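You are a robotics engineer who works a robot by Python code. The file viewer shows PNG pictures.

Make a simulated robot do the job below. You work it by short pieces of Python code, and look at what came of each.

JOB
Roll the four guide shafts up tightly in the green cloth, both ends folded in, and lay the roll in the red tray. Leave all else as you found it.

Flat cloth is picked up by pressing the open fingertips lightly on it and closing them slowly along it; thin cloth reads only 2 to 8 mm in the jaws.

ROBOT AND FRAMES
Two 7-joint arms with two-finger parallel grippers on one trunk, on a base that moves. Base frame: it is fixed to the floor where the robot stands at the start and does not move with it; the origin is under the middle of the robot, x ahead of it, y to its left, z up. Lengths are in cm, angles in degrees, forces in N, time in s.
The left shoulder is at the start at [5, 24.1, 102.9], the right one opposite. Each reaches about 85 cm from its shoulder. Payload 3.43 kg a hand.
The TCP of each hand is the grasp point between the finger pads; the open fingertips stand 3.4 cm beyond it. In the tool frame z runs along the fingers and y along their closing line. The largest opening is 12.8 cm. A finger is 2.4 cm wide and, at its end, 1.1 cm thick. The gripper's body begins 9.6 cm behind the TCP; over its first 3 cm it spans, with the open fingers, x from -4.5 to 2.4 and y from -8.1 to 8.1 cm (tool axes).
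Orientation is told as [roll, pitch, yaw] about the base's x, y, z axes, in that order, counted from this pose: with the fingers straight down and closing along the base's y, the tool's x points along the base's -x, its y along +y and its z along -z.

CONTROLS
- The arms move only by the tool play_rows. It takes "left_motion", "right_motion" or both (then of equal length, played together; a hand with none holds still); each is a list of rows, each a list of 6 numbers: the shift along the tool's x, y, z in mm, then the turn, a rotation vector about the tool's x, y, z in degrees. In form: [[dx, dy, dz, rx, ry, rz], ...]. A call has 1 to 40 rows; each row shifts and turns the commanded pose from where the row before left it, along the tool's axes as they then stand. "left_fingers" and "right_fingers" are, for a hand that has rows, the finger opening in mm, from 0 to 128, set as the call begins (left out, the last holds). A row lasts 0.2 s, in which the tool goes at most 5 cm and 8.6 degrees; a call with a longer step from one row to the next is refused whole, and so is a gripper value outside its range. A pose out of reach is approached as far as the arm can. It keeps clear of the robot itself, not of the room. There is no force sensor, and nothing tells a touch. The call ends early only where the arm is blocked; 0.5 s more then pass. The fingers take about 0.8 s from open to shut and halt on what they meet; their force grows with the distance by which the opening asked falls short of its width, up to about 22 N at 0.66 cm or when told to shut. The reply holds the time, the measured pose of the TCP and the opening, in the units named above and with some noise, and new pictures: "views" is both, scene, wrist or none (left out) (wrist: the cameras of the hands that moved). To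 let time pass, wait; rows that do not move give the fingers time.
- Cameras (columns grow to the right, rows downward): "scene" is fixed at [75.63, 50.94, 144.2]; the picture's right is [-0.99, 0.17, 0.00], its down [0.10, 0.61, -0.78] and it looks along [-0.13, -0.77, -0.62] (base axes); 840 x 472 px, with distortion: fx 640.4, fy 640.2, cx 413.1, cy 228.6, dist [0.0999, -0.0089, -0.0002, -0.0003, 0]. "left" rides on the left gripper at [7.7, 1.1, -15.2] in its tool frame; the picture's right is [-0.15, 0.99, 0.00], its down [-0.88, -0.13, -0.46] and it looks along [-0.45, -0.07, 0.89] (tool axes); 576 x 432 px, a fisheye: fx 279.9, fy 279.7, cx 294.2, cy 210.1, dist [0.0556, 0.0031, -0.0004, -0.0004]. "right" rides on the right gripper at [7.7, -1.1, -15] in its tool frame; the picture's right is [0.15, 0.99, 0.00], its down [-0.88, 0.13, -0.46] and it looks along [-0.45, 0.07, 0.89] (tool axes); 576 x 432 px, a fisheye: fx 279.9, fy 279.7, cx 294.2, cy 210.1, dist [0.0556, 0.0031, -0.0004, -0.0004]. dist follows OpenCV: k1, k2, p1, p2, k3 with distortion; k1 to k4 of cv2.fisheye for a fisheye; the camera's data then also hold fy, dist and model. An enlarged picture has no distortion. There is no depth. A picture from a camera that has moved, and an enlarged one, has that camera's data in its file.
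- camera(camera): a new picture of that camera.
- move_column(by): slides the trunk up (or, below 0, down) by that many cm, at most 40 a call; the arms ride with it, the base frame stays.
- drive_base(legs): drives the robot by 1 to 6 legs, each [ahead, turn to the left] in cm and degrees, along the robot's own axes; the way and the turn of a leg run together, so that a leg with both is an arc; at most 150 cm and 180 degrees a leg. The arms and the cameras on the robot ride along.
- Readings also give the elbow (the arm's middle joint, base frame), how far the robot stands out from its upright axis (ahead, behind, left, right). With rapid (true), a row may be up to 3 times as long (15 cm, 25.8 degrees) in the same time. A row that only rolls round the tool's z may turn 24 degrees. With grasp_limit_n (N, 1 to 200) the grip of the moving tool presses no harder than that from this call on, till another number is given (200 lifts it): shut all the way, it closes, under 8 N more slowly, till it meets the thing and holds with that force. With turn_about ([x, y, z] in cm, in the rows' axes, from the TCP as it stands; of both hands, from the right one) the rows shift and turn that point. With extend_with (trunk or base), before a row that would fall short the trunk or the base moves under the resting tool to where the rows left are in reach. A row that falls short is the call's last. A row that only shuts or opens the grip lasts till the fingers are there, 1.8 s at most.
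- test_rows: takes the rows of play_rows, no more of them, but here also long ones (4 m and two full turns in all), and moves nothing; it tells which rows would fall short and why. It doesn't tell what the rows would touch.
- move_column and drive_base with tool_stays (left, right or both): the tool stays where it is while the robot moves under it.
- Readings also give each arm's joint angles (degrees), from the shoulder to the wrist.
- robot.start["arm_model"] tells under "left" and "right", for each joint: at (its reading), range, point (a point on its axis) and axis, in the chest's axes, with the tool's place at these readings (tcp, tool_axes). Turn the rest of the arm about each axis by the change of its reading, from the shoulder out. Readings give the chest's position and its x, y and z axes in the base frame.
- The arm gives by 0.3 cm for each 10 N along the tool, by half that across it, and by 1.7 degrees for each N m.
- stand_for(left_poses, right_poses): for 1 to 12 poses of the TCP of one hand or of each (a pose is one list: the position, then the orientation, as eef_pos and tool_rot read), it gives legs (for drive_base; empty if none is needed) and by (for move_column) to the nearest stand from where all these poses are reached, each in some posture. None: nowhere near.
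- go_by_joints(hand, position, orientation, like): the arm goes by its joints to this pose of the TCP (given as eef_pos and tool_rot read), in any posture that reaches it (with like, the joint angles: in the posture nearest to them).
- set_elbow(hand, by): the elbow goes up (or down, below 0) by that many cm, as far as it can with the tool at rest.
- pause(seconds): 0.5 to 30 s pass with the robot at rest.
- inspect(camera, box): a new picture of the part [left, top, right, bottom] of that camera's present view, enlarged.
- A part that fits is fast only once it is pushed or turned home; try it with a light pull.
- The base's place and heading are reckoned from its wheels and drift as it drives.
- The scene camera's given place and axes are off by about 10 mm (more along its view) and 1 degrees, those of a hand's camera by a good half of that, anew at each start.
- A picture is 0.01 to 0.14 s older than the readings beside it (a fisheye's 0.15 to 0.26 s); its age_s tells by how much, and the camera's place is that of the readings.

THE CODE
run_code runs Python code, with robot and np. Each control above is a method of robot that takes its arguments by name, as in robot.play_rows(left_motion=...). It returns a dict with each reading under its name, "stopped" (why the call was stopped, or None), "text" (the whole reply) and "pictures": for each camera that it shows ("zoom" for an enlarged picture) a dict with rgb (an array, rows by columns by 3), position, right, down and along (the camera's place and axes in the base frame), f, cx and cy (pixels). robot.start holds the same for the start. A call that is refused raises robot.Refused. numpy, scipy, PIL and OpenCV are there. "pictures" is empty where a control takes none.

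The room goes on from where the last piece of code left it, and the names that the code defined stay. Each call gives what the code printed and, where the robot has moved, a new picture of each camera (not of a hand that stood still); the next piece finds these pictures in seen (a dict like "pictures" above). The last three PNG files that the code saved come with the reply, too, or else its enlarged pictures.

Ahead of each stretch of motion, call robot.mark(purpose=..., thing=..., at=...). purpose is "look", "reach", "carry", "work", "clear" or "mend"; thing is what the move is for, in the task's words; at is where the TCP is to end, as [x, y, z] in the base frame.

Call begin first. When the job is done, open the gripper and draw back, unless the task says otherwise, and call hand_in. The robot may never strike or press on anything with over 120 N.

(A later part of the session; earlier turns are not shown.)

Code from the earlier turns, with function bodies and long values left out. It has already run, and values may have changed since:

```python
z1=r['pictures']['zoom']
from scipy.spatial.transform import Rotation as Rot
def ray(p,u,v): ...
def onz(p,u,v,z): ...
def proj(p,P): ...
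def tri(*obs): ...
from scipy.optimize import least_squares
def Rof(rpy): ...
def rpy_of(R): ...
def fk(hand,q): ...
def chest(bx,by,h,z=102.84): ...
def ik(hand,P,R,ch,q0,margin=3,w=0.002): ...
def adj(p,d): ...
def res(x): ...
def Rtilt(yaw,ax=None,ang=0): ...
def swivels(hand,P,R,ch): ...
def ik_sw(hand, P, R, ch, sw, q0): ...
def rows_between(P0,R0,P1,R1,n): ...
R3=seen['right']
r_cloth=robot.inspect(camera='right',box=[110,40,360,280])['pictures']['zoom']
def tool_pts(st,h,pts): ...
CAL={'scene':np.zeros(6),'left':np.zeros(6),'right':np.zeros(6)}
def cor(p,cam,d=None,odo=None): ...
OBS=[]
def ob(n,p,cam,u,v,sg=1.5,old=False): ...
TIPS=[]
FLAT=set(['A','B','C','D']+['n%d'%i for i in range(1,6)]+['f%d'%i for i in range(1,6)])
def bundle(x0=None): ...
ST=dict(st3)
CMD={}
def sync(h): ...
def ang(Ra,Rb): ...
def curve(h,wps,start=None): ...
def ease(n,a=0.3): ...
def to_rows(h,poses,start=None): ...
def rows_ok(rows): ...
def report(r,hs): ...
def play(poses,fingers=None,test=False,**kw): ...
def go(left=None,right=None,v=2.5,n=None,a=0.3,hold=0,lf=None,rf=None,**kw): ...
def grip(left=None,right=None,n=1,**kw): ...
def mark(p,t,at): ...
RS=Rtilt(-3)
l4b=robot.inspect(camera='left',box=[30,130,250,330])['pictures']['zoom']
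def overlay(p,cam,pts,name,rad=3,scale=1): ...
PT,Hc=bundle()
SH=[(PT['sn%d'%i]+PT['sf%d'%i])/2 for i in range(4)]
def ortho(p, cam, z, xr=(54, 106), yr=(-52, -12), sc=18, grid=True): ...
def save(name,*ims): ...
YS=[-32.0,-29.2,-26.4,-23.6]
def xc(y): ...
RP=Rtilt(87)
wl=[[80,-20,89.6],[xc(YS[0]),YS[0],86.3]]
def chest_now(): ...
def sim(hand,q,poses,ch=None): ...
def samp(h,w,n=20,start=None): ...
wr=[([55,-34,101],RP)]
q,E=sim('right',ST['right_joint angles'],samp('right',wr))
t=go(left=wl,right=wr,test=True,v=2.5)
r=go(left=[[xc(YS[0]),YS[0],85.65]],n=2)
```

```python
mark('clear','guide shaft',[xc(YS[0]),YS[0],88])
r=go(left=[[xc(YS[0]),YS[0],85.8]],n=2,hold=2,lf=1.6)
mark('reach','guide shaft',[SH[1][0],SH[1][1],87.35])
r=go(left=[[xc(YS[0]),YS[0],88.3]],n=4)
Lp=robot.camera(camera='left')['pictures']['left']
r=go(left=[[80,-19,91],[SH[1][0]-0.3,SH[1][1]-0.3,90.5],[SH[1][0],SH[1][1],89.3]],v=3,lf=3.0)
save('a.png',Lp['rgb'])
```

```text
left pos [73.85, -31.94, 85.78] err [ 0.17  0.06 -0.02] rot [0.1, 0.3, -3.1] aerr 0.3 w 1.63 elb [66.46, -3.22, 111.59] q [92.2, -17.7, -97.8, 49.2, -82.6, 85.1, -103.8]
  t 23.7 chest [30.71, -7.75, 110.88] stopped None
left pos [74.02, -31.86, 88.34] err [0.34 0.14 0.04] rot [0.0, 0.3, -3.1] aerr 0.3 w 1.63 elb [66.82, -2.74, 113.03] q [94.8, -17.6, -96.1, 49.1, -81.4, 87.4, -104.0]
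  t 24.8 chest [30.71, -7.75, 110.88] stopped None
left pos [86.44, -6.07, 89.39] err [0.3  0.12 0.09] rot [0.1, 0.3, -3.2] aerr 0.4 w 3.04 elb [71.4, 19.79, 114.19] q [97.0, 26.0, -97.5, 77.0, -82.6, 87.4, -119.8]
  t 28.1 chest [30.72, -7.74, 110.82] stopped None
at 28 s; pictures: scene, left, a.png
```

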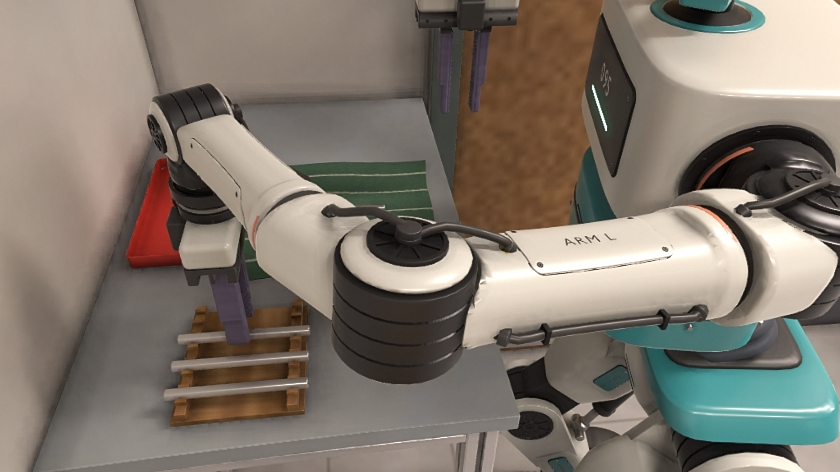

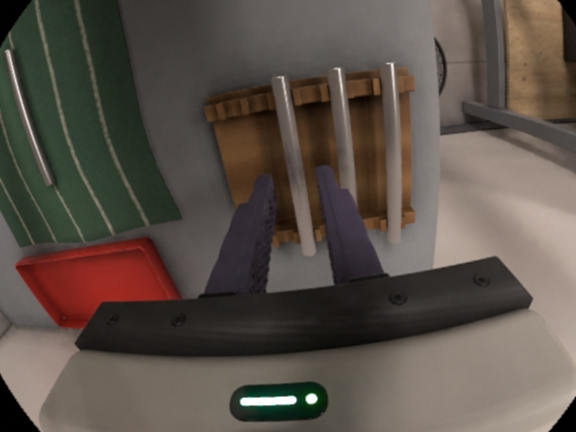

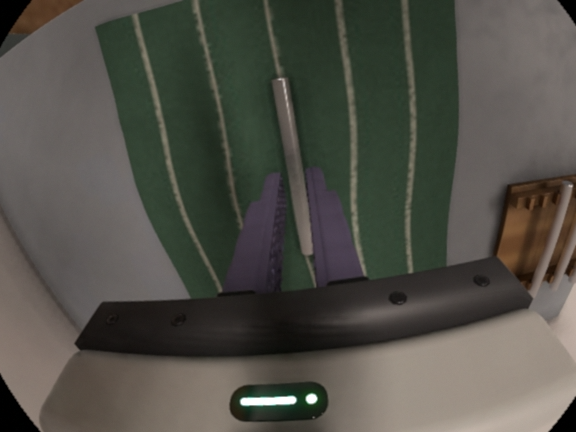

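```python
def nudge(h,k=0.8):
    P,R=CMD[h]; Rm=Rof(ST[h+'_tool_rot'])
    CMD[h]=(P+k*(np.array(ST[h+'_eef_pos'])-P),R@Rot.from_rotvec(k*Rot.from_matrix(R.T@Rm).as_rotvec()).as_matrix())
nudge('left',0.9)
XC=74.08; ZG=87.3; ZP=85.7
def shaft(i):
    mark('reach','guide shaft',[SH[i][0],SH[i][1],ZG])
    go(left=[([SH[i][0]-0.05,SH[i][1],ZG],RS)],n=3)
    r=grip(left=0)
    assert 1.0<r['left_width']<1.3
    mark('carry','guide shaft',[xc(YS[i]),YS[i],ZP])
    go(left=[[SH[i][0]-0.1,SH[i][1]-0.1,ZG+2.2],[SH[i][0]-2,SH[i][1]-3.5,ZG+3.3],[xc(YS[i])+1.2,YS[i]+2,88.7],[xc(YS[i]),YS[i],87.0],[xc(YS[i]),YS[i],ZP]],v=2.6,a=0.35)
shaft(1)
zz=robot.inspect(camera='scene',box=[270,170,410,249])['pictures']['zoom']
```

```text
left pos [85.95, -6.4, 87.21] err [-0.14 -0.21 -0.09] rot [0.0, -0.2, -2.8] aerr 0.3 w 3.04 elb [71.52, 19.86, 113.37] q [95.3, 26.4, -98.3, 78.9, -84.4, 85.0, -117.9]
  t 29.0 chest [30.72, -7.75, 110.82] stopped None
left pos [85.97, -6.37, 87.21] err [-0.12 -0.18 -0.09] rot [0.1, -0.2, -2.8] aerr 0.3 w 1.14 elb [71.52, 19.86, 113.37] q [95.3, 26.4, -98.3, 78.9, -84.4, 85.0, -117.9]
  t 29.8 chest [30.71, -7.74, 110.82] stopped None
left pos [74.3, -29.3, 85.61] err [ 0.29 -0.1  -0.09] rot [-0.2, 0.1, -2.7] aerr 0.4 w 1.14 elb [68.34, 0.0, 112.02] q [92.6, -11.0, -97.9, 59.3, -83.4, 83.9, -100.0]
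  t 33.7 chest [30.72, -7.75, 110.91] stopped None
at 34 s; pictures: scene, left, 058_zoom.png
```

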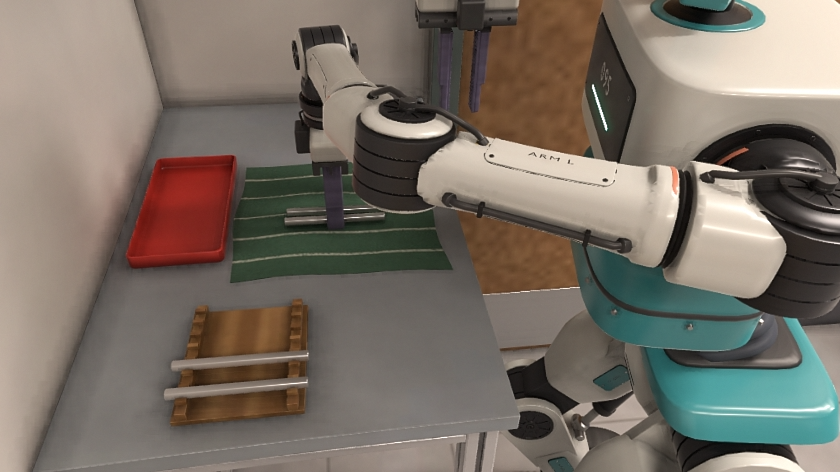

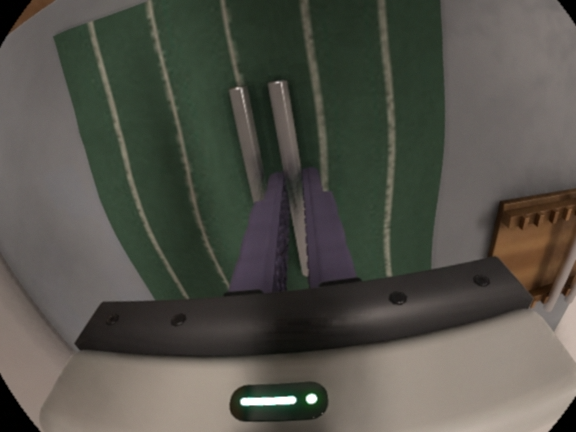

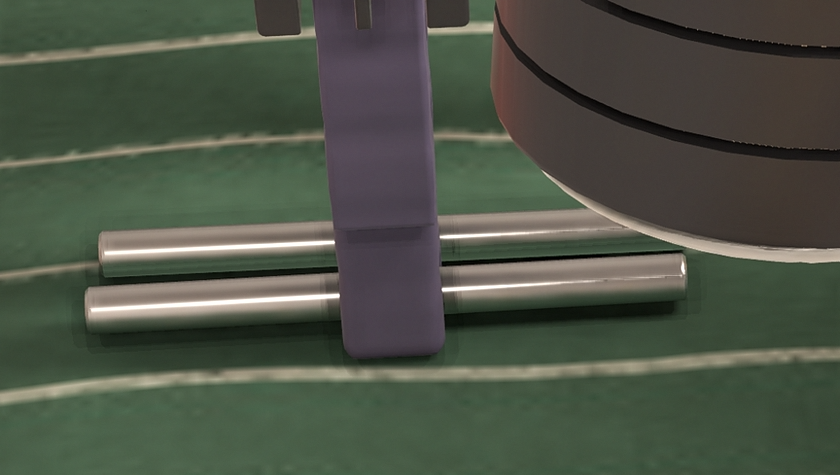

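```python
def leave(i):
    mark('clear','guide shaft',[xc(YS[i]),YS[i],87.5])
    grip(left=1.6,n=2)
    go(left=[[xc(YS[i]),YS[i],87.6]],n=3)
def nextshaft(i):
    mark('reach','guide shaft',[SH[i][0],SH[i][1],ZG])
    P=CMD['left'][0]
    go(left=[P+[1.0,1.8,1.8],[SH[i][0]-3,SH[i][1]-5,90.6],[SH[i][0]-0.3,SH[i][1]-0.3,89.9],[SH[i][0]-0.1,SH[i][1]+0.1,88.7],[SH[i][0]-0.1,SH[i][1]+0.1,ZG]],v=2.8,lf=3.0,a=0.35)
    r=grip(left=0)
    assert 1.0<r['left_width']<1.3
    mark('carry','guide shaft',[xc(YS[i]),YS[i],ZP])
    go(left=[[SH[i][0]-0.1,SH[i][1]-0.1,ZG+2.2],[SH[i][0]-2,SH[i][1]-3.5,ZG+3.3],[xc(YS[i])+2.2,YS[i]+4,89.6],[xc(YS[i])-0.15,YS[i]+0.1,87.0],[xc(YS[i])-0.15,YS[i]+0.1,ZP]],v=2.6,a=0.35)
leave(1); nextshaft(2)
zz=robot.inspect(camera='scene',box=[270,180,410,259])['pictures']['zoom']
```

```text
left pos [74.28, -29.31, 85.62] err [ 0.27 -0.11 -0.08] rot [-0.3, 0.0, -2.8] aerr 0.4 w 1.62 elb [68.34, 0.0, 112.02] q [92.6, -11.0, -97.9, 59.3, -83.4, 83.9, -99.9]
  t 34.9 chest [30.71, -7.75, 110.91] stopped None
left pos [74.16, -29.27, 87.55] err [ 0.15 -0.07 -0.05] rot [-0.2, 0.0, -2.7] aerr 0.4 w 1.62 elb [68.54, 0.3, 113.11] q [94.5, -10.8, -96.6, 59.6, -82.4, 85.6, -100.0]
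  t 35.8 chest [30.71, -7.75, 110.91] stopped None
left pos [86.33, -2.15, 87.29] err [ 0.09 -0.01 -0.01] rot [-0.2, 0.1, -2.8] aerr 0.3 w 3.03 elb [70.6, 23.39, 113.02] q [95.2, 33.3, -98.1, 83.2, -84.9, 85.1, -120.4]
  t 39.7 chest [30.72, -7.75, 110.88] stopped None
left pos [86.33, -2.17, 87.3] err [ 0.09 -0.03  0.  ] rot [-0.2, 0.0, -2.8] aerr 0.3 w 1.14 elb [70.6, 23.39, 113.02] q [95.2, 33.3, -98.1, 83.2, -84.9, 85.1, -120.4]
  t 40.5 chest [30.71, -7.75, 110.88] stopped None
left pos [74.06, -26.3, 85.6] err [ 0.06 -0.   -0.1 ] rot [-0.2, 0.1, -2.7] aerr 0.4 w 1.13 elb [69.64, 3.12, 112.23] q [92.9, -4.6, -97.5, 68.7, -84.4, 83.7, -96.9]
  t 44.6 chest [30.72, -7.75, 110.87] stopped None
at 45 s; pictures: scene, left, 065_zoom.png
```

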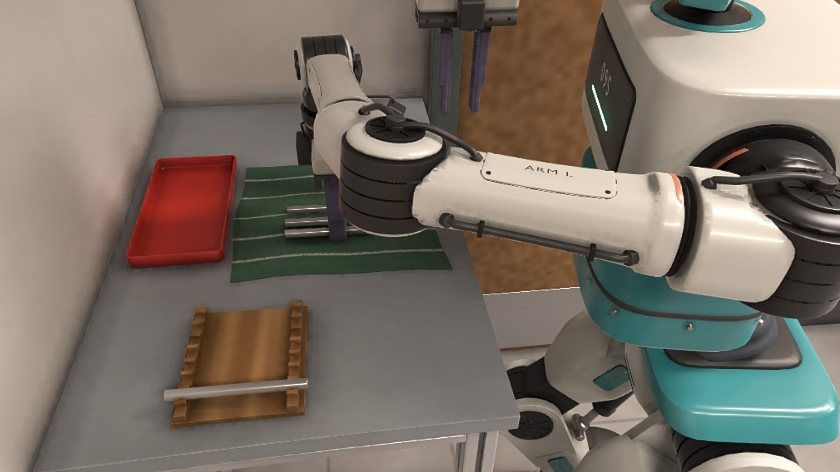

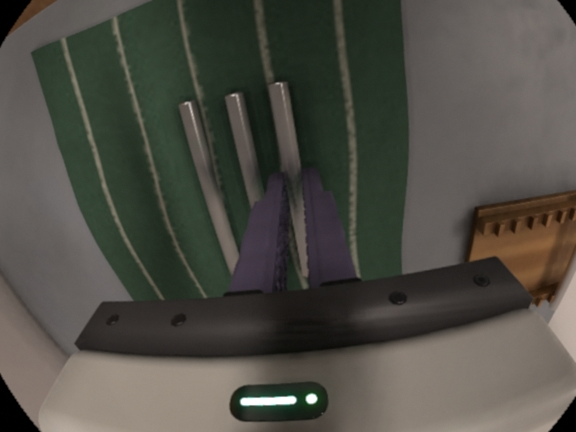

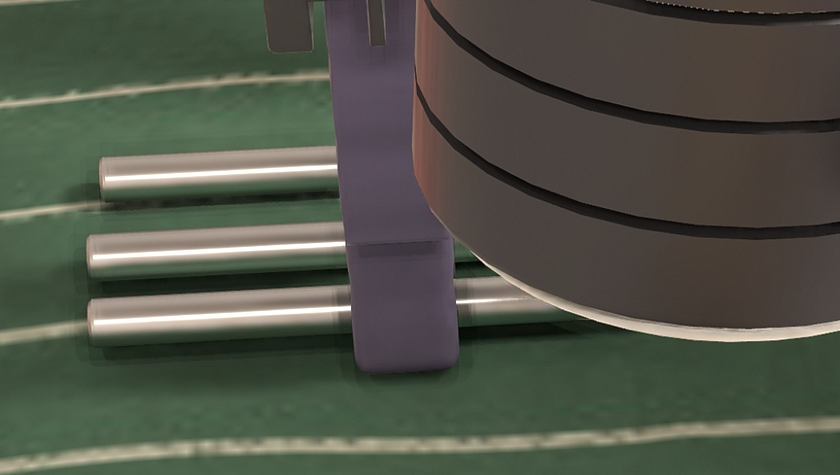

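```python
leave(2); nextshaft(3)
```

```text
left pos [74.06, -26.3, 85.61] err [ 0.06 -0.   -0.09] rot [-0.2, 0.1, -2.8] aerr 0.3 w 1.65 elb [69.64, 3.12, 112.23] q [92.9, -4.6, -97.5, 68.7, -84.4, 83.7, -97.0]
  t 50.0 chest [30.71, -7.75, 110.87] stopped None
left pos [74.21, -26.45, 87.64] err [ 0.06 -0.05  0.04] rot [-0.2, 0.1, -2.8] aerr 0.3 w 1.65 elb [69.79, 3.68, 113.2] q [94.6, -4.8, -96.1, 67.9, -83.2, 85.5, -97.6]
  t 51.1 chest [30.71, -7.76, 110.87] stopped None
left pos [86.49, 1.64, 87.16] err [ 0.04 -0.07 -0.14] rot [-0.2, 0.1, -2.8] aerr 0.3 w 3.0 elb [69.47, 26.78, 113.07] q [95.5, 39.1, -98.5, 86.0, -85.2, 85.2, -123.4]
  t 55.2 chest [30.71, -7.77, 111.02] stopped None
left pos [86.48, 1.63, 87.16] err [ 0.03 -0.08 -0.14] rot [-0.2, 0.1, -2.8] aerr 0.3 w 1.12 elb [69.47, 26.78, 113.07] q [95.5, 39.1, -98.5, 86.1, -85.2, 85.1, -123.4]
  t 55.9 chest [30.7, -7.77, 111.02] stopped None
left pos [74.21, -23.35, 85.53] err [ 0.06  0.15 -0.17] rot [-0.2, 0.1, -2.8] aerr 0.3 w 1.12 elb [70.83, 6.35, 112.41] q [93.2, 1.2, -97.6, 76.0, -84.9, 83.4, -95.5]
  t 60.3 chest [30.66, -7.74, 110.91] stopped None
at 60 s; pictures: scene, left
```

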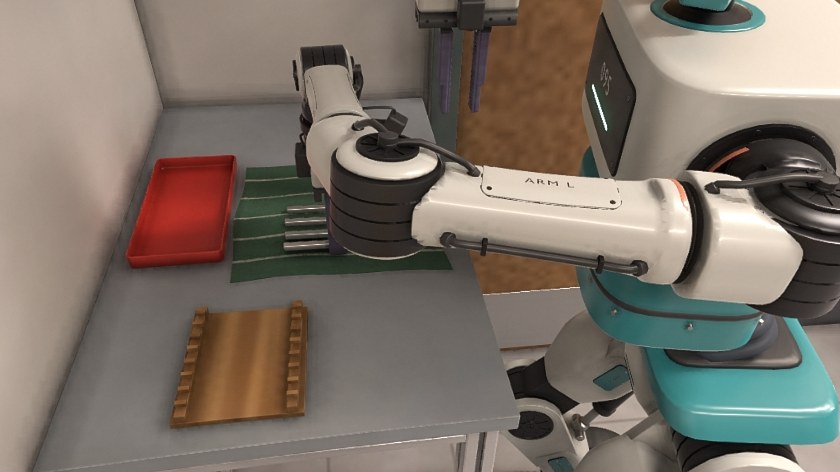

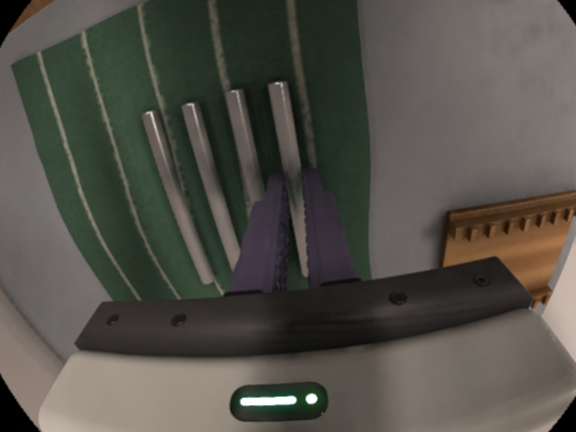

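```python
leave(3)
YC=-27.7
mark('work','guide shafts',[XC,YC,85.9])
r=go(left=[[XC+0.05,-26,88.0],[XC,YC,87.6]],n=5,lf=11.2)
Lg=robot.camera(camera='left')['pictures']['left']
r=go(left=[[XC,YC,85.95]],n=3)
r=grip(left=9.0)
save('a.png',ortho(Lg,'left',82.8,(56,92),(-48,-14),16))
```

```text
left pos [74.21, -23.35, 85.53] err [ 0.06  0.15 -0.17] rot [-0.2, 0.1, -2.8] aerr 0.3 w 1.63 elb [70.83, 6.35, 112.41] q [93.2, 1.2, -97.6, 76.0, -84.9, 83.3, -95.5]
  t 61.3 chest [30.65, -7.74, 110.91] stopped None
left pos [74.36, -23.6, 87.55] err [ 0.06  0.   -0.05] rot [-0.2, 0.2, -2.8] aerr 0.3 w 1.63 elb [70.78, 6.15, 113.09] q [94.9, 1.0, -96.2, 75.5, -83.6, 85.2, -95.9]
  t 62.5 chest [30.66, -7.74, 110.91] stopped None
left pos [74.09, -27.61, 87.43] err [ 0.01  0.09 -0.17] rot [-0.1, -0.1, -2.6] aerr 0.4 w 11.16 elb [69.3, 2.0, 112.99] q [94.3, -7.3, -96.0, 64.9, -83.5, 85.8, -97.9]
  t 64.2 chest [30.65, -7.74, 110.91] stopped None
left pos [74.13, -27.64, 85.93] err [ 0.05  0.06 -0.02] rot [-0.2, -0.1, -2.6] aerr 0.5 w 11.16 elb [69.48, 2.07, 112.43] q [92.8, -7.4, -97.0, 64.7, -84.5, 84.4, -98.1]
  t 65.1 chest [30.66, -7.74, 110.91] stopped None
left pos [74.13, -27.64, 85.92] err [ 0.05  0.06 -0.03] rot [-0.2, -0.1, -2.6] aerr 0.5 w 8.96 elb [69.48, 2.07, 112.43] q [92.8, -7.4, -97.0, 64.7, -84.5, 84.4, -98.1]
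  t 65.9 chest [30.65, -7.74, 110.91] stopped None
at 66 s; pictures: scene, left, a.png
```

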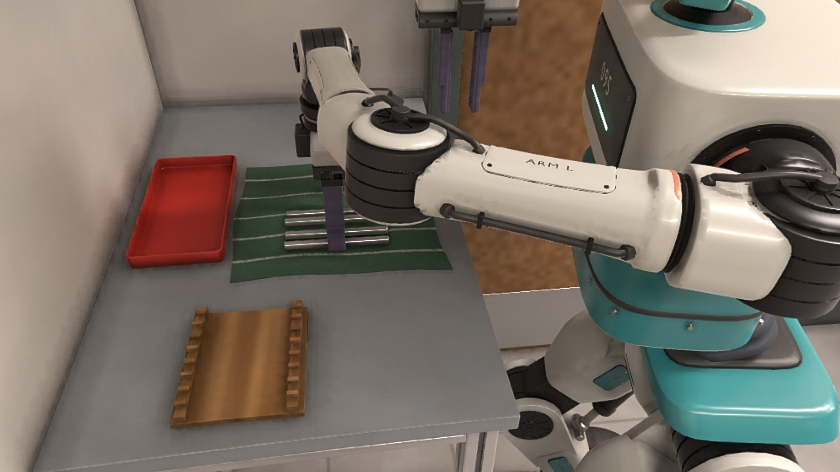

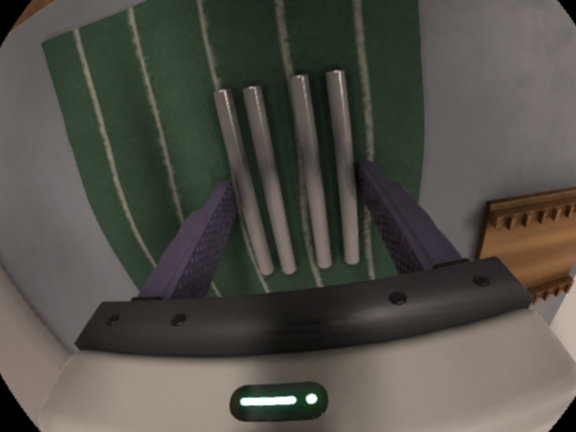

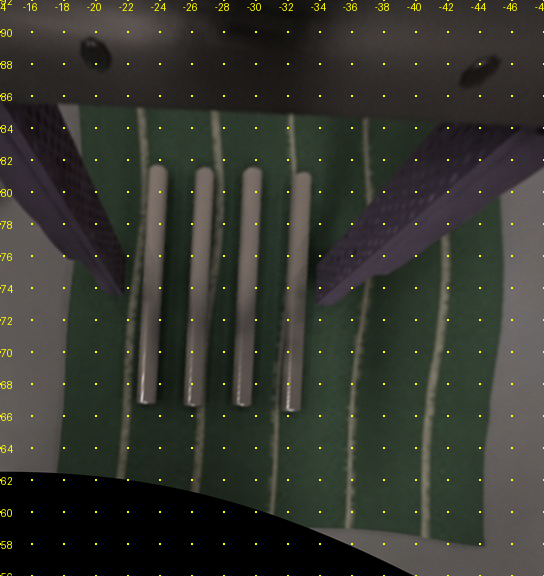

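```python
r=grip(left=6.8)
La=robot.camera(camera='left')['pictures']['left']
r=grip(left=5.0,grasp_limit_n=8)
lz=robot.inspect(camera='left',box=[180,50,420,290])['pictures']['zoom']
save('a.png',La['rgb'],lz['rgb'])
```

```text
left pos [74.13, -27.65, 85.92] err [ 0.05  0.05 -0.03] rot [-0.2, -0.1, -2.6] aerr 0.5 w 6.76 elb [69.48, 2.07, 112.43] q [92.8, -7.4, -97.0, 64.7, -84.5, 84.4, -98.1]
  t 66.7 chest [30.65, -7.74, 110.91] stopped None
left pos [74.13, -27.65, 85.94] err [ 0.05  0.05 -0.01] rot [-0.2, -0.1, -2.6] aerr 0.5 w 4.99 elb [69.48, 2.07, 112.43] q [92.8, -7.4, -97.0, 64.7, -84.5, 84.4, -98.1]
  t 68.2 chest [30.65, -7.74, 110.91] stopped None
at 68 s; pictures: scene, left, a.png
```

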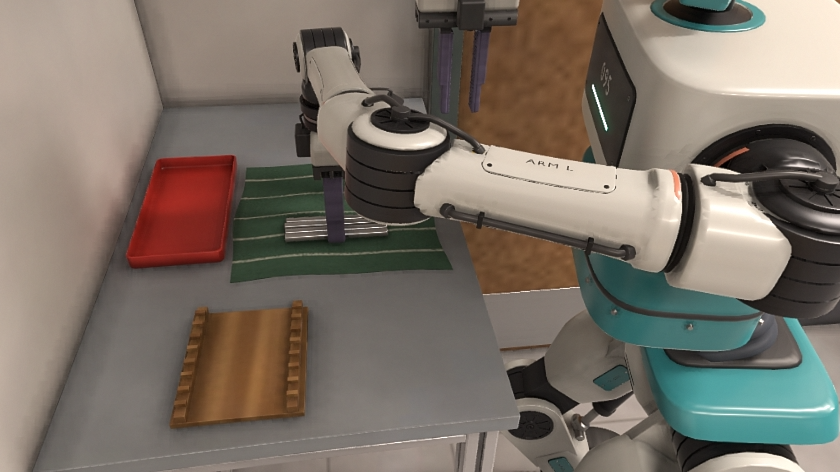

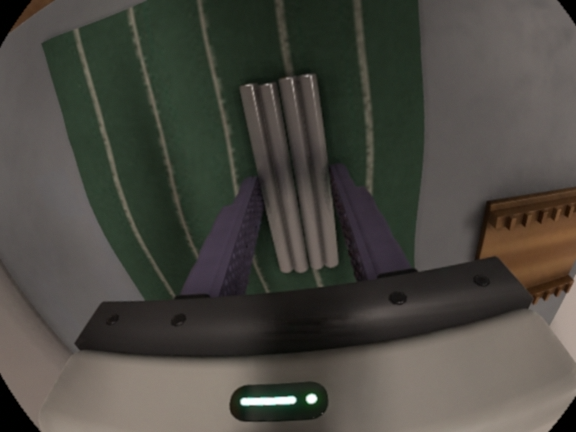

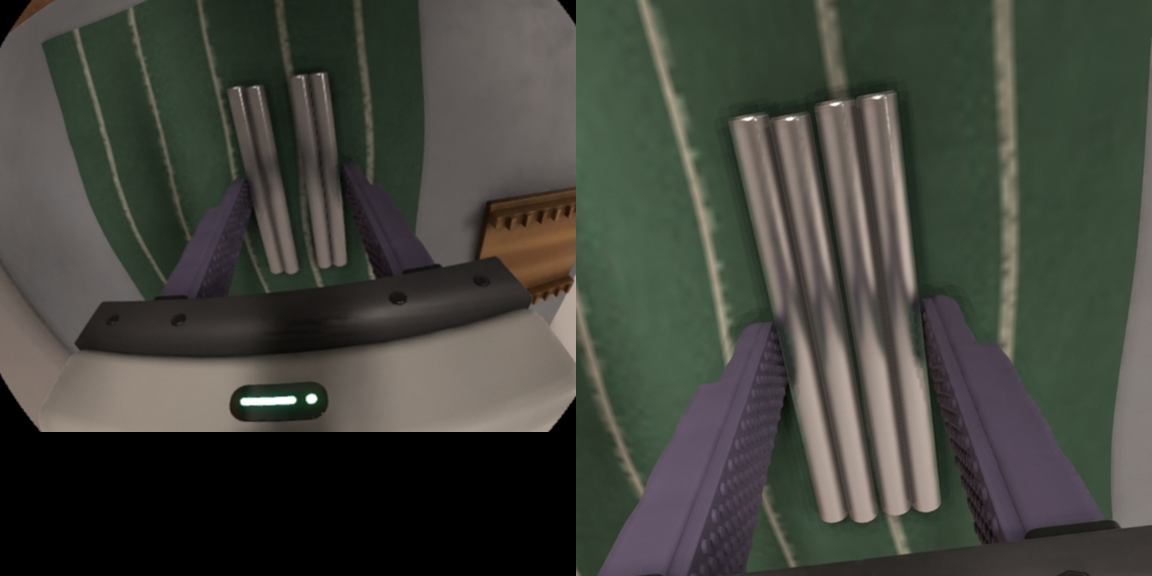

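```python
L5=seen['left']
import inspect as _i
def bundle(Hfix=82.2):
    names=sorted(set(o[0] for o in OBS))
    init=[PT[m] if m in PT else tri(*[(cor(p,c),u,v) for n,p,c,old,u,v,sg in OBS if n==m])[0] for m in names]
    def res(x):
        D={'scene':x[:6],'left':x[6:12],'right':x[12:18]}; odo=x[18:21]; H=x[21]; P=dict(zip(names,x[22:].reshape(-1,3))); out=[]
        cache={}
        for n,p,c,old,u,v,sg in OBS:
            if id(p) not in cache: cache[id(p)]=cor(p,c,D[c],odo if old else None)
            out+=list((proj(cache[id(p)],P[n])[0]-[u,v])/sg)
        for p,h,W,uv in TIPS: out+=list(((proj(cor(p,h,D[h]),W)-uv)/5).ravel())
        out+=[(P[n][2]-H)/0.08 for n in names if n in FLAT]
        return np.r_[out,(H-Hfix)/0.04,x[:3]/2.0,x[3:6]/1.0,x[6:9]/0.6,x[9:12]/0.6,x[12:15]/0.6,x[15:18]/0.6,odo/[0.7,0.7,0.5]]
    o=least_squares(res,np.r_[CAL['scene'],CAL['left'],CAL['right'],0,0,0,Hfix,np.ravel(init)])
    x=o.x; CAL.update(scene=x[:6],left=x[6:12],right=x[12:18])
    print('rms',np.sqrt(np.mean(o.fun**2)),'max',np.abs(o.fun).max(),'H',x[21],'odo',x[18:21]); print(CAL)
    return dict(zip(names,x[22:].reshape(-1,3))),x[21]
l5=robot.inspect(camera='left',box=[30,0,250,150])['pictures']['zoom']
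r5=robot.inspect(camera='right',box=[0,30,300,260])['pictures']['zoom']
print(overlay(l5,'left',[PT[k] for k in ['A','n1','n2']],'a.png').round(0))
print(overlay(r5,'right',[PT[k] for k in ['A','n1','n2','n3','n4','D','f1']],'b.png').round(0))
```

```text
[[239. 366.]
 [311. 360.]
 [404. 348.]]
[[502. 366.]
 [495. 399.]
 [489. 437.]
 [486. 471.]
 [482. 501.]
 [248. 321.]
 [259. 360.]]
at 68 s; pictures: a.png, b.png
```

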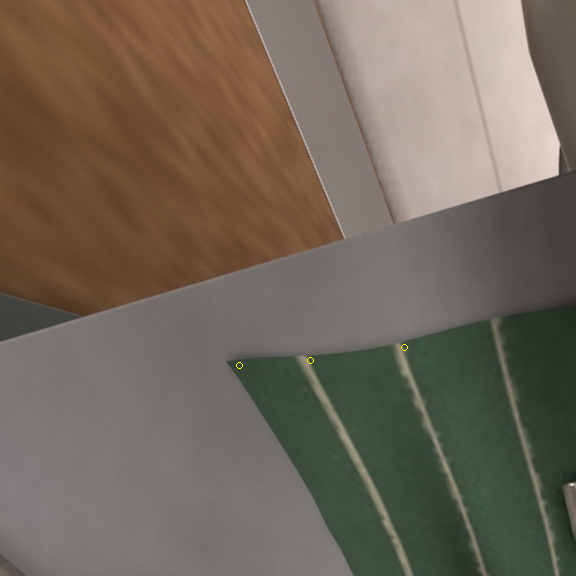

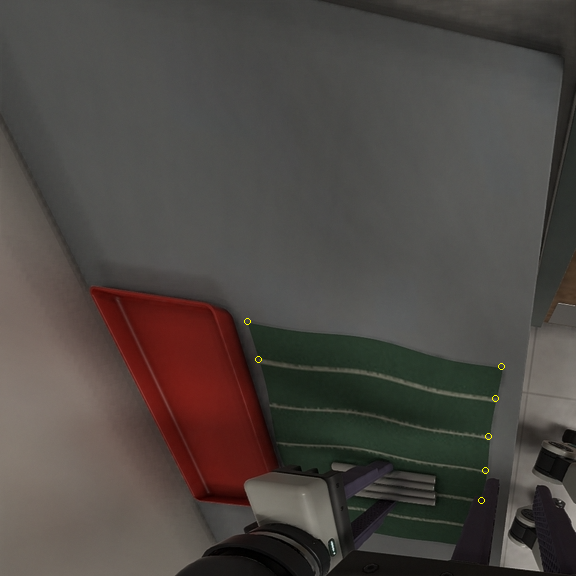

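```python
for n,uv in dict(A=(227,361),n1=(302,356),n2=(398,343),n3=(494,319)).items(): ob(n,l5,'left',*uv)
for n,uv in dict(A=(502,366),n1=(495,399),n2=(489,437),n3=(486,471),D=(248,321),f1=(259,360)).items(): ob(n,r5,'right',*uv,2)
ob('tr1',z1,'scene',122,91,3); ob('tr1',r5,'right',92,288,2); ob('tr1',l4b,'left',66,341,2)
PT,Hc=bundle()
for n,v in PT.items(): print(n,v)
save('a.png',ortho(r_cloth,'right',82.2,(54,94),(-50,-12),16),ortho(L5,'left',82.8,(54,94),(-50,-12),16))
save('b.png',ortho(R3,'right',PT['tr1'][2],(84,108),(-52,-18),18),ortho(z1,'scene',PT['tr1'][2],(84,108),(-52,-18),18))
```

```text
rms 3.5982885591186764 max 32.72035082078884 H 82.22921651150477 odo [ 1.3   0.78 -0.64]
{'scene': array([-2.88,  0.77,  4.73,  0.62,  1.7 , -1.01]), 'left': array([ 0.42,  0.09,  0.09,  0.19, -1.24,  0.45]), 'right': array([-0.69, -0.15, -1.27, -0.63,  0.97,  0.57])}
A [ 57.31 -44.58  82.41]
B [ 58.65 -16.5   82.23]
C [ 88.59 -18.2   82.15]
D [ 87.18 -45.99  82.12]
T [56.96  7.67 82.  ]
f1 [ 87.27 -42.2   82.18]
f2 [ 87.82 -37.1   82.18]
f3 [ 88.58 -31.99  82.19]
f4 [ 88.52 -27.08  82.22]
f5 [ 88.39 -22.17  82.21]
n1 [ 57.91 -40.81  82.34]
n2 [ 58.51 -35.84  82.3 ]
n3 [ 58.73 -30.82  82.27]
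n4 [ 59.21 -25.7   82.28]
n5 [ 59.07 -20.73  82.25]
sf0 [ 92.85 -10.38  84.72]
sf1 [93.1  -6.75 84.61]
sf2 [93.33 -2.82 84.58]
sf3 [93.56  0.93 84.68]
sn0 [78.46 -9.54 84.7 ]
sn1 [78.65 -5.79 84.67]
sn2 [78.89 -1.98 84.64]
sn3 [79.15  1.77 84.66]
tr1 [ 94.01 -48.99  84.5 ]
at 68 s; pictures: a.png, b.png
```

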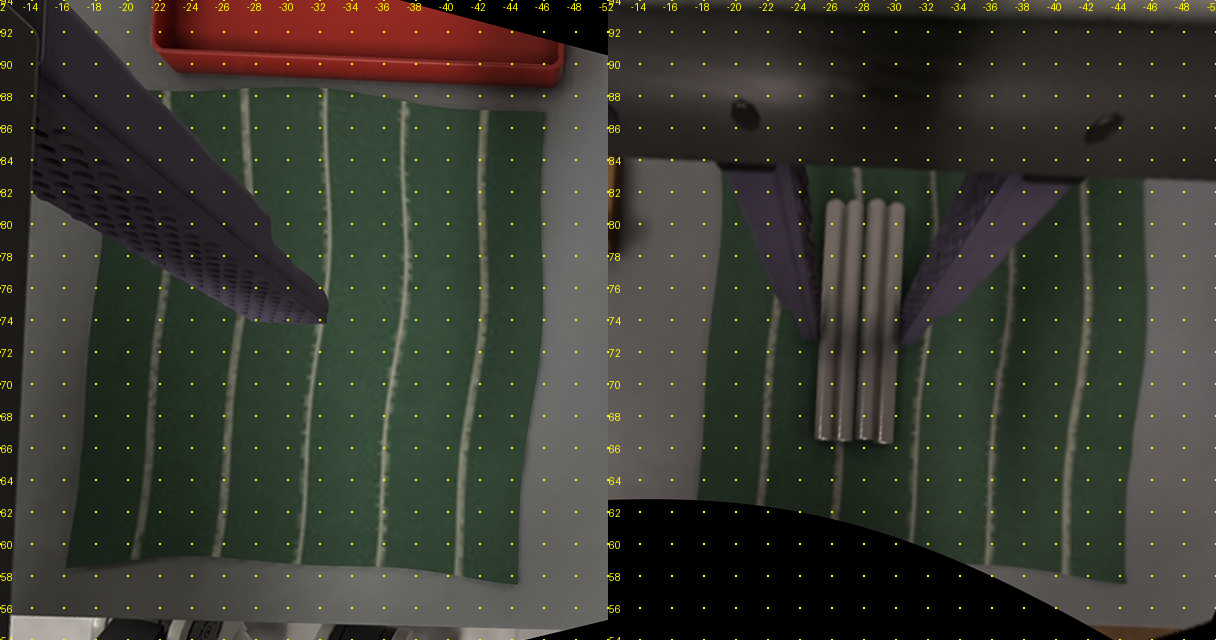

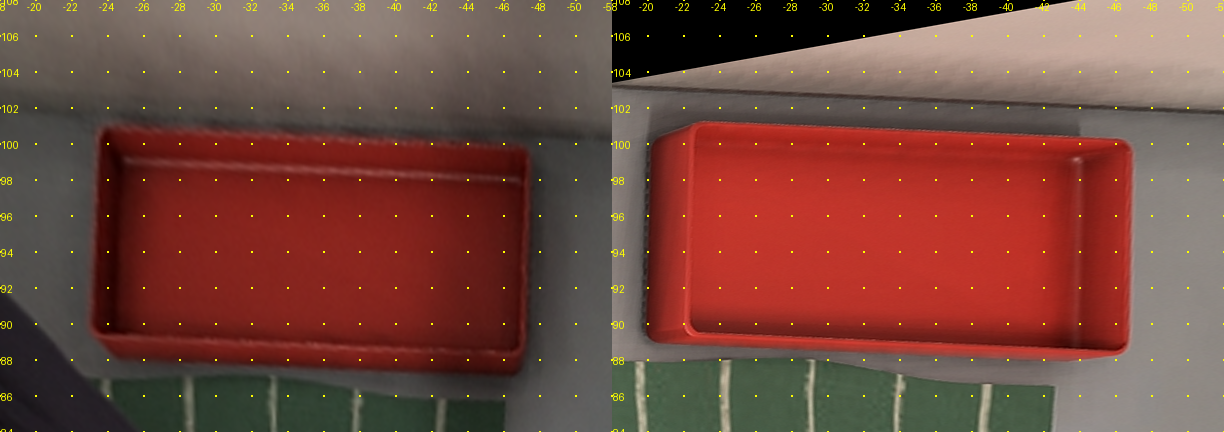

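```python
OBS[:]=[o for o in OBS if not (o[0]=='tr1' and o[1] is l4b)]
ob('tr2',l4b,'left',66,341,2); ob('tr2',z1,'scene',293,82,3); PT.pop('tr1')
PT,Hc=bundle()
for n,v in PT.items(): print(n,v)
save('a.png',ortho(r_cloth,'right',82.2,(54,94),(-50,-12),16),ortho(L5,'left',82.8,(54,94),(-50,-12),16))
save('b.png',ortho(R3,'right',PT['tr1'][2],(84,108),(-52,-18),18),ortho(z1,'scene',PT['tr1'][2],(84,108),(-52,-18),18))
```

```text
rms 0.6676627561675548 max 2.522499125302071 H 82.16139437598765 odo [ 0.78  0.31 -0.53]
{'scene': array([-1.6 , -0.13,  3.58,  0.1 ,  0.82, -1.56]), 'left': array([ 0.3 ,  0.18,  0.24,  0.34, -1.01,  0.34]), 'right': array([-0.47,  0.32, -1.44,  0.33,  0.56, -0.33])}
A [ 57.52 -44.81  82.27]
B [ 58.62 -16.66  82.13]
C [ 88.73 -18.14  82.07]
D [ 87.76 -46.06  82.05]
T [56.31  7.6  81.89]
f1 [ 87.77 -42.22  82.11]
f2 [ 88.26 -37.06  82.12]
f3 [ 88.97 -31.92  82.13]
f4 [ 88.84 -27.    82.16]
f5 [ 88.64 -22.09  82.13]
n1 [ 58.12 -41.    82.23]
n2 [ 58.68 -36.    82.21]
n3 [ 58.86 -30.97  82.19]
n4 [ 59.32 -25.88  82.18]
n5 [ 59.12 -20.91  82.14]
sf0 [ 93.2  -10.46  84.22]
sf1 [93.44 -6.78 84.12]
sf2 [93.62 -2.78 84.12]
sf3 [93.82  1.03 84.23]
sn0 [78.53 -9.61 84.47]
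sn1 [78.7  -5.84 84.42]
sn2 [78.91 -2.   84.37]
sn3 [79.14  1.78 84.37]
tr1 [101.27 -47.01  83.86]
tr2 [ 88.95 -44.87  85.12]
at 68 s; pictures: a.png, b.png
```

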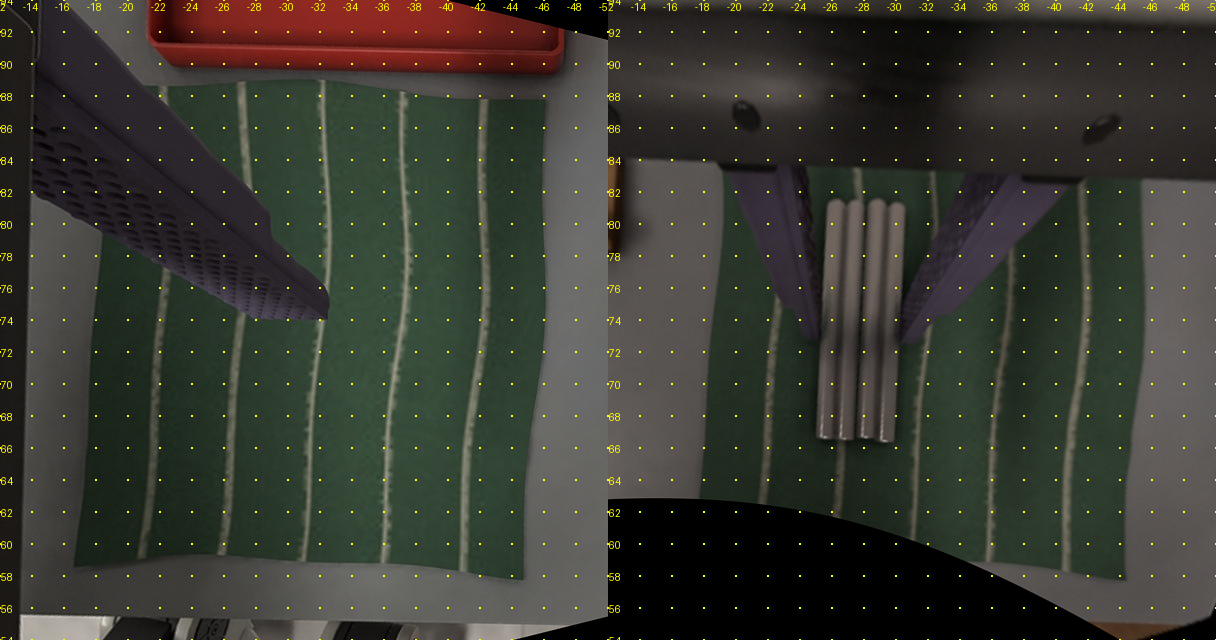

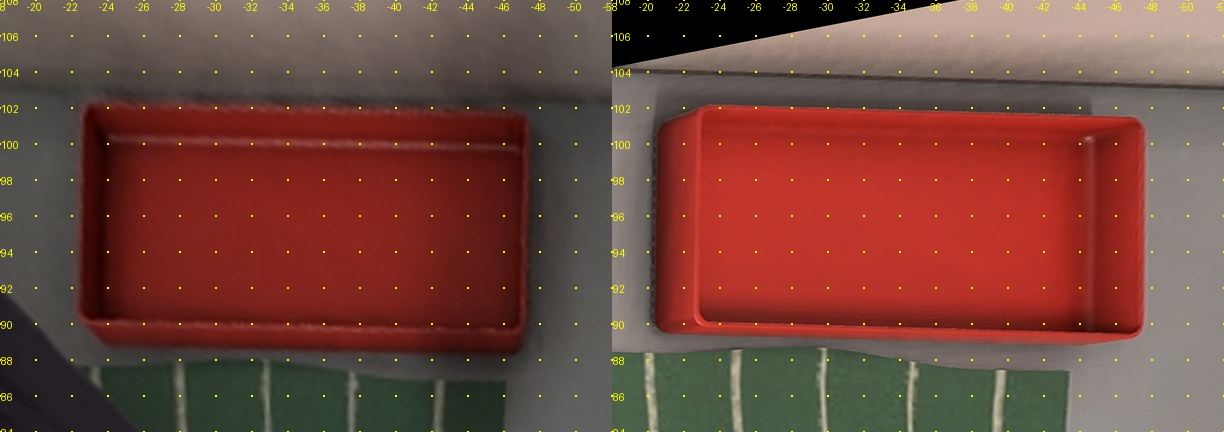

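```python
RP=Rtilt(87)
mark('clear','guide shafts',[XC,YC,88])
r=go(left=[[XC,YC,88.2]],n=3,lf=5.5,grasp_limit_n=200)
PL=np.array([86.7,-22.2,87.3]); PR=np.array([85.85,-42.2,87.3])
mark('reach','green cloth',PL)
wl=[([78.5,-23.3,89.8],Rtilt(30)),([85,-22.2,89.3],Rtilt(78)),(PL,RP)]
wr=[[62,-36,99.5],[72,-40.5,96],[83.5,-42.2,90.3],(PR,RP)]
q,E=sim('right',ST['right_joint angles'],samp('right',wr)); print(q,E[::2])
t=go(left=wl,right=wr,test=True,v=2.6)
```

```text
left pos [74.06, -27.61, 88.18] err [-0.02  0.09 -0.02] rot [-0.2, -0.1, -2.6] aerr 0.5 w 5.45 elb [69.19, 1.92, 113.23] q [94.8, -7.2, -95.5, 65.1, -83.3, 86.3, -97.9]
  t 69.3 chest [30.65, -7.74, 110.91] stopped None
[ 103.79   18.63 -123.6    51.9   -61.08   76.49  105.87] [[ 37.71 -57.43 127.6 ]
 [ 39.55 -56.93 127.41]
 [ 41.3  -56.45 127.02]
 [ 42.87 -56.09 126.37]
 [ 44.57 -55.58 125.62]
 [ 46.65 -54.68 124.8 ]
 [ 49.05 -53.37 123.74]
 [ 51.54 -51.75 122.3 ]
 [ 53.9  -49.89 120.48]
 [ 55.92 -47.99 118.28]]
every row is in reach
at 69 s; pictures: scene, left
```

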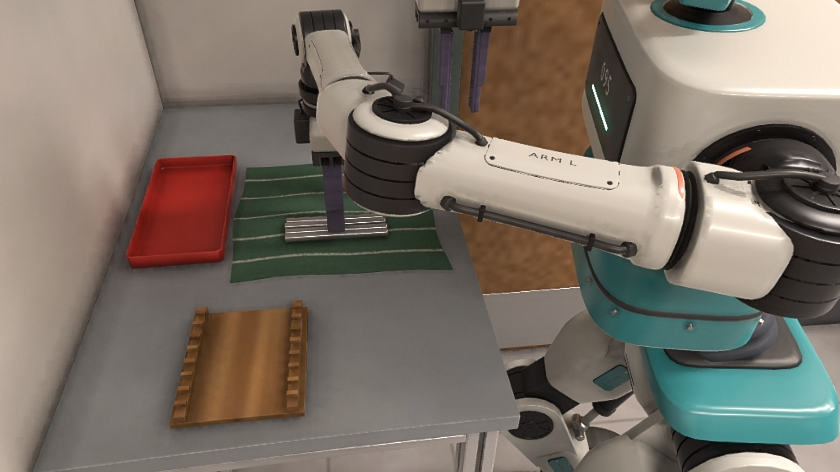

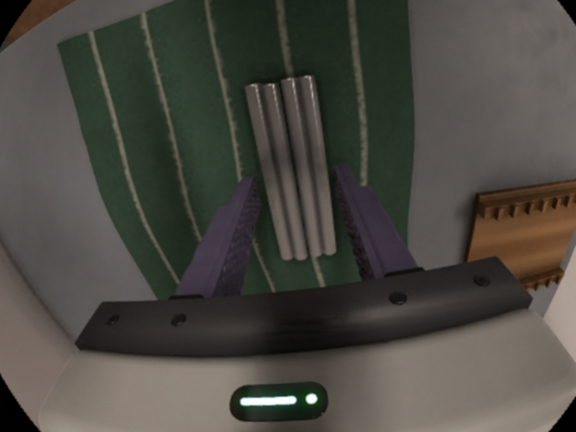

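```python
wr=[[63,-35.3,99.5],[73,-40,96],[83.5,-42.2,90.3],(PR,RP)]
t=go(left=wl,right=wr,test=True,v=2.6)
if 'every row' in t['text']:
    r=go(left=wl,right=wr,v=2.6,lf=2.4,rf=2.4)
    la=robot.inspect(camera='left',box=[190,90,400,300])['pictures']['zoom']
    ra=robot.inspect(camera='right',box=[190,90,400,300])['pictures']['zoom']
    save('a.png',la['rgb'],ra['rgb'])
    save('b.png',ortho(la,'left',82.2,(80,94),(-30,-16),36),ortho(ra,'right',82.2,(80,94),(-50,-36),36))
```

```text
every row is in reach
left pos [86.6, -22.09, 87.23] err [-0.1   0.11 -0.07] rot [-0.2, -0.1, 87.0] aerr 0.2 w 2.36 elb [69.33, 2.68, 112.42] q [93.7, -6.2, -100.2, 40.8, -79.8, 85.8, -33.6]
right pos [85.66, -42.14, 87.36] err [-0.19  0.06  0.06] rot [0.2, 0.0, 87.1] aerr 0.2 w 2.39 elb [56.73, -47.51, 116.89] q [103.4, 19.1, -122.2, 52.3, -62.4, 77.1, 106.3]
  t 74.2 chest [30.65, -7.74, 110.94] stopped None
at 74 s; pictures: scene, right, left, a.png, b.png
```

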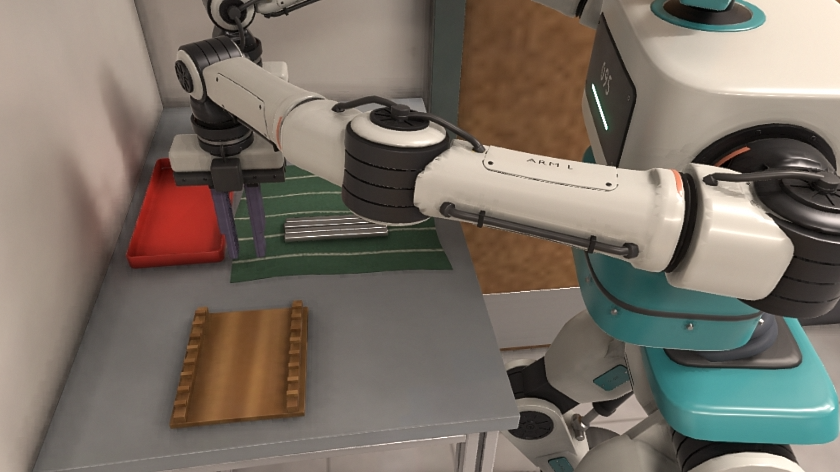

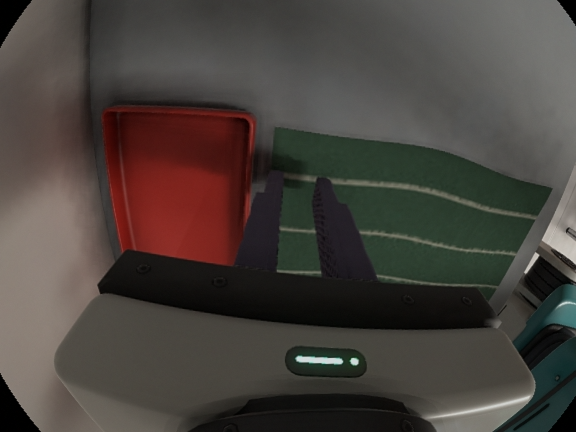

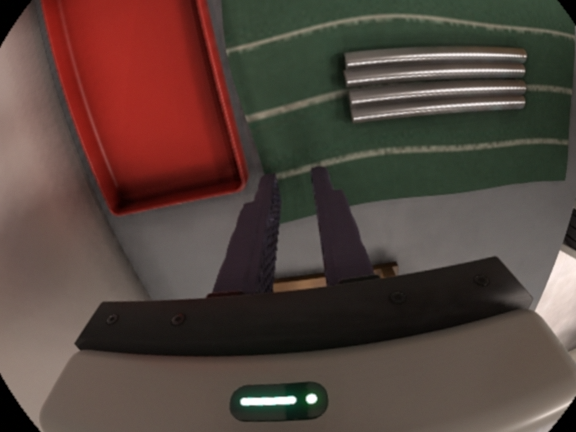

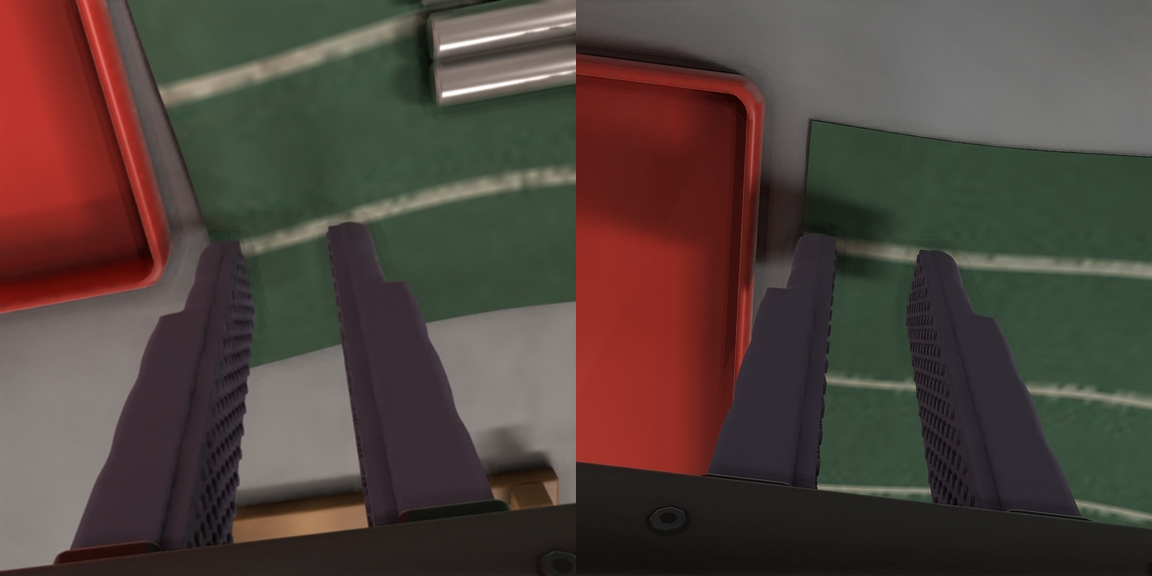

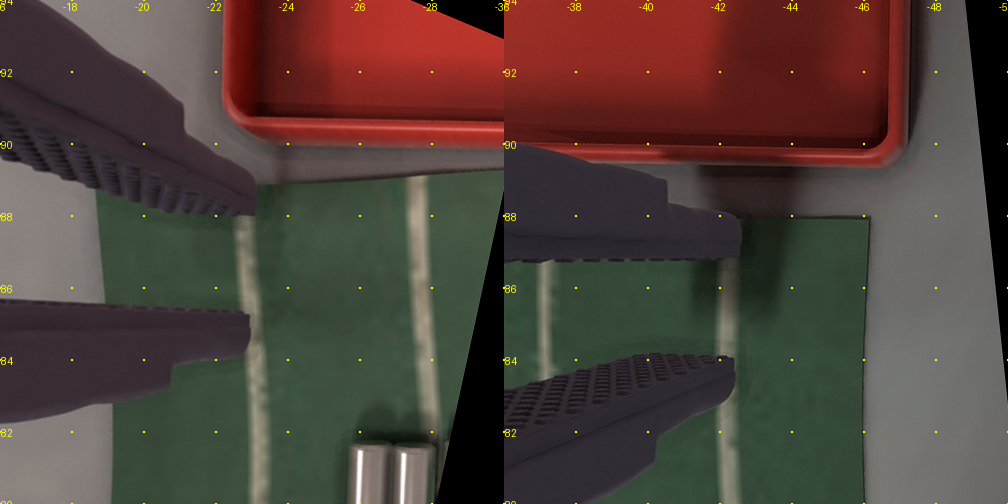

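```python
r=go(left=[[86.9,-22.4,85.4]],right=[[86.15,-42.2,85.4]],n=4,hold=1)
```

```text
left pos [86.87, -22.29, 85.63] err [-0.03  0.11  0.23] rot [-0.3, -0.1, 87.1] aerr 0.3 w 2.36 elb [69.12, 1.71, 111.54] q [91.8, -7.7, -100.8, 37.8, -80.5, 84.6, -35.1]
right pos [86.13, -42.12, 85.66] err [-0.02  0.08  0.26] rot [0.1, 0.0, 87.1] aerr 0.1 w 2.39 elb [57.25, -46.83, 115.69] q [101.0, 18.2, -122.3, 50.2, -62.8, 75.7, 105.5]
  t 75.5 chest [30.68, -7.85, 111.05] stopped None
at 76 s; pictures: scene, right, left
```

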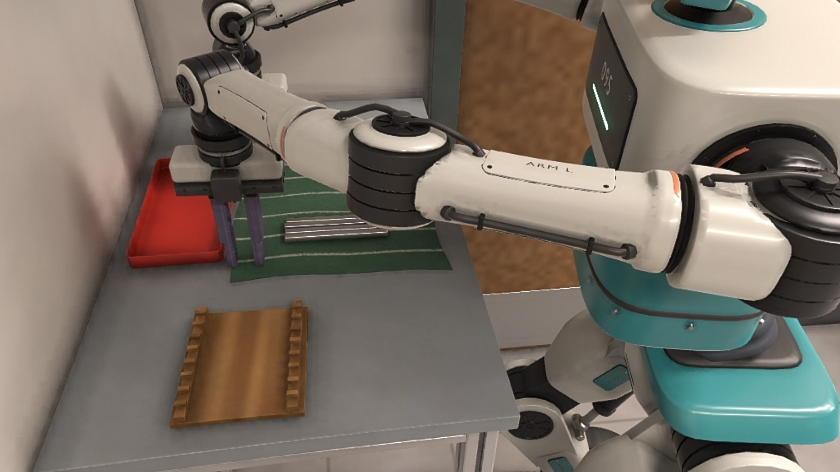

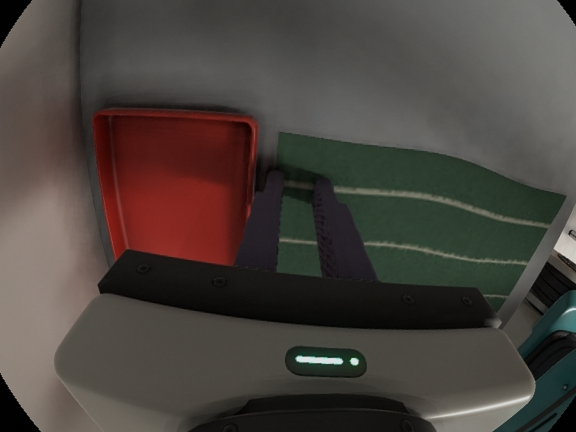

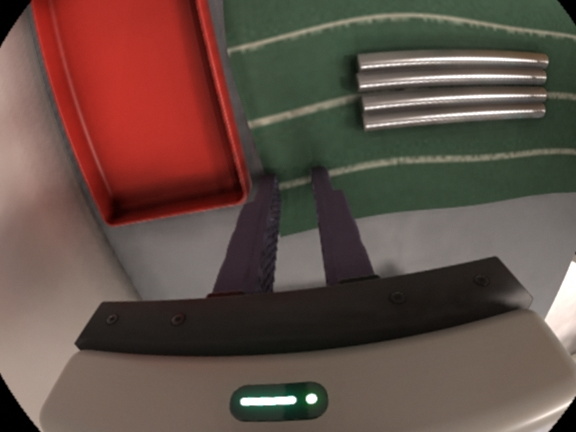

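```python
UX=np.array([np.cos(np.radians(-3)),np.sin(np.radians(-3)),0]); UY=np.array([-UX[1],UX[0],0]); UZ=np.array([0,0,1.])
def both(d,**kw): return go(left=[CMD['left'][0]+d],right=[CMD['right'][0]+d],**kw)
def look2(name='a.png',box=[190,90,400,300]):
    la=robot.inspect(camera='left',box=box)['pictures']['zoom']; ra=robot.inspect(camera='right',box=box)['pictures']['zoom']
    save(name,la['rgb'],ra['rgb']); return la,ra
mark('work','green cloth',CMD['left'][0]-UX)
r=both(-0.3*UX,n=2,lf=1.7,rf=1.7)
r=both(-0.3*UX,n=2,lf=1.0,rf=1.0)
_=look2(box=[230,120,370,260])
```

```text
left pos [86.54, -22.44, 85.5] err [-0.06 -0.06  0.1 ] rot [-0.2, -0.1, 87.1] aerr 0.2 w 1.67 elb [69.5, 1.91, 111.56] q [91.9, -7.4, -100.7, 38.6, -80.4, 84.7, -34.5]
right pos [85.74, -42.31, 85.59] err [-0.11 -0.13  0.19] rot [-0.3, 0.1, 87.1] aerr 0.3 w 1.7 elb [56.85, -47.4, 115.97] q [101.7, 19.2, -122.5, 52.6, -63.2, 74.8, 106.6]
  t 76.6 chest [30.69, -7.86, 111.04] stopped None
left pos [86.36, -22.51, 85.51] err [ 0.06 -0.14  0.11] rot [-0.3, 0.0, 87.0] aerr 0.3 w 0.77 elb [69.51, 2.55, 111.87] q [92.1, -6.4, -100.7, 41.1, -80.5, 84.3, -33.2]
right pos [85.48, -42.19, 85.39] err [-0.07 -0.02 -0.01] rot [-0.2, 0.1, 87.1] aerr 0.2 w 1.05 elb [56.78, -47.6, 116.05] q [102.0, 19.6, -122.6, 53.7, -63.3, 74.7, 107.1]
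  t 77.7 chest [30.69, -7.87, 111.04] stopped None
at 78 s; pictures: scene, right, left, a.png
```

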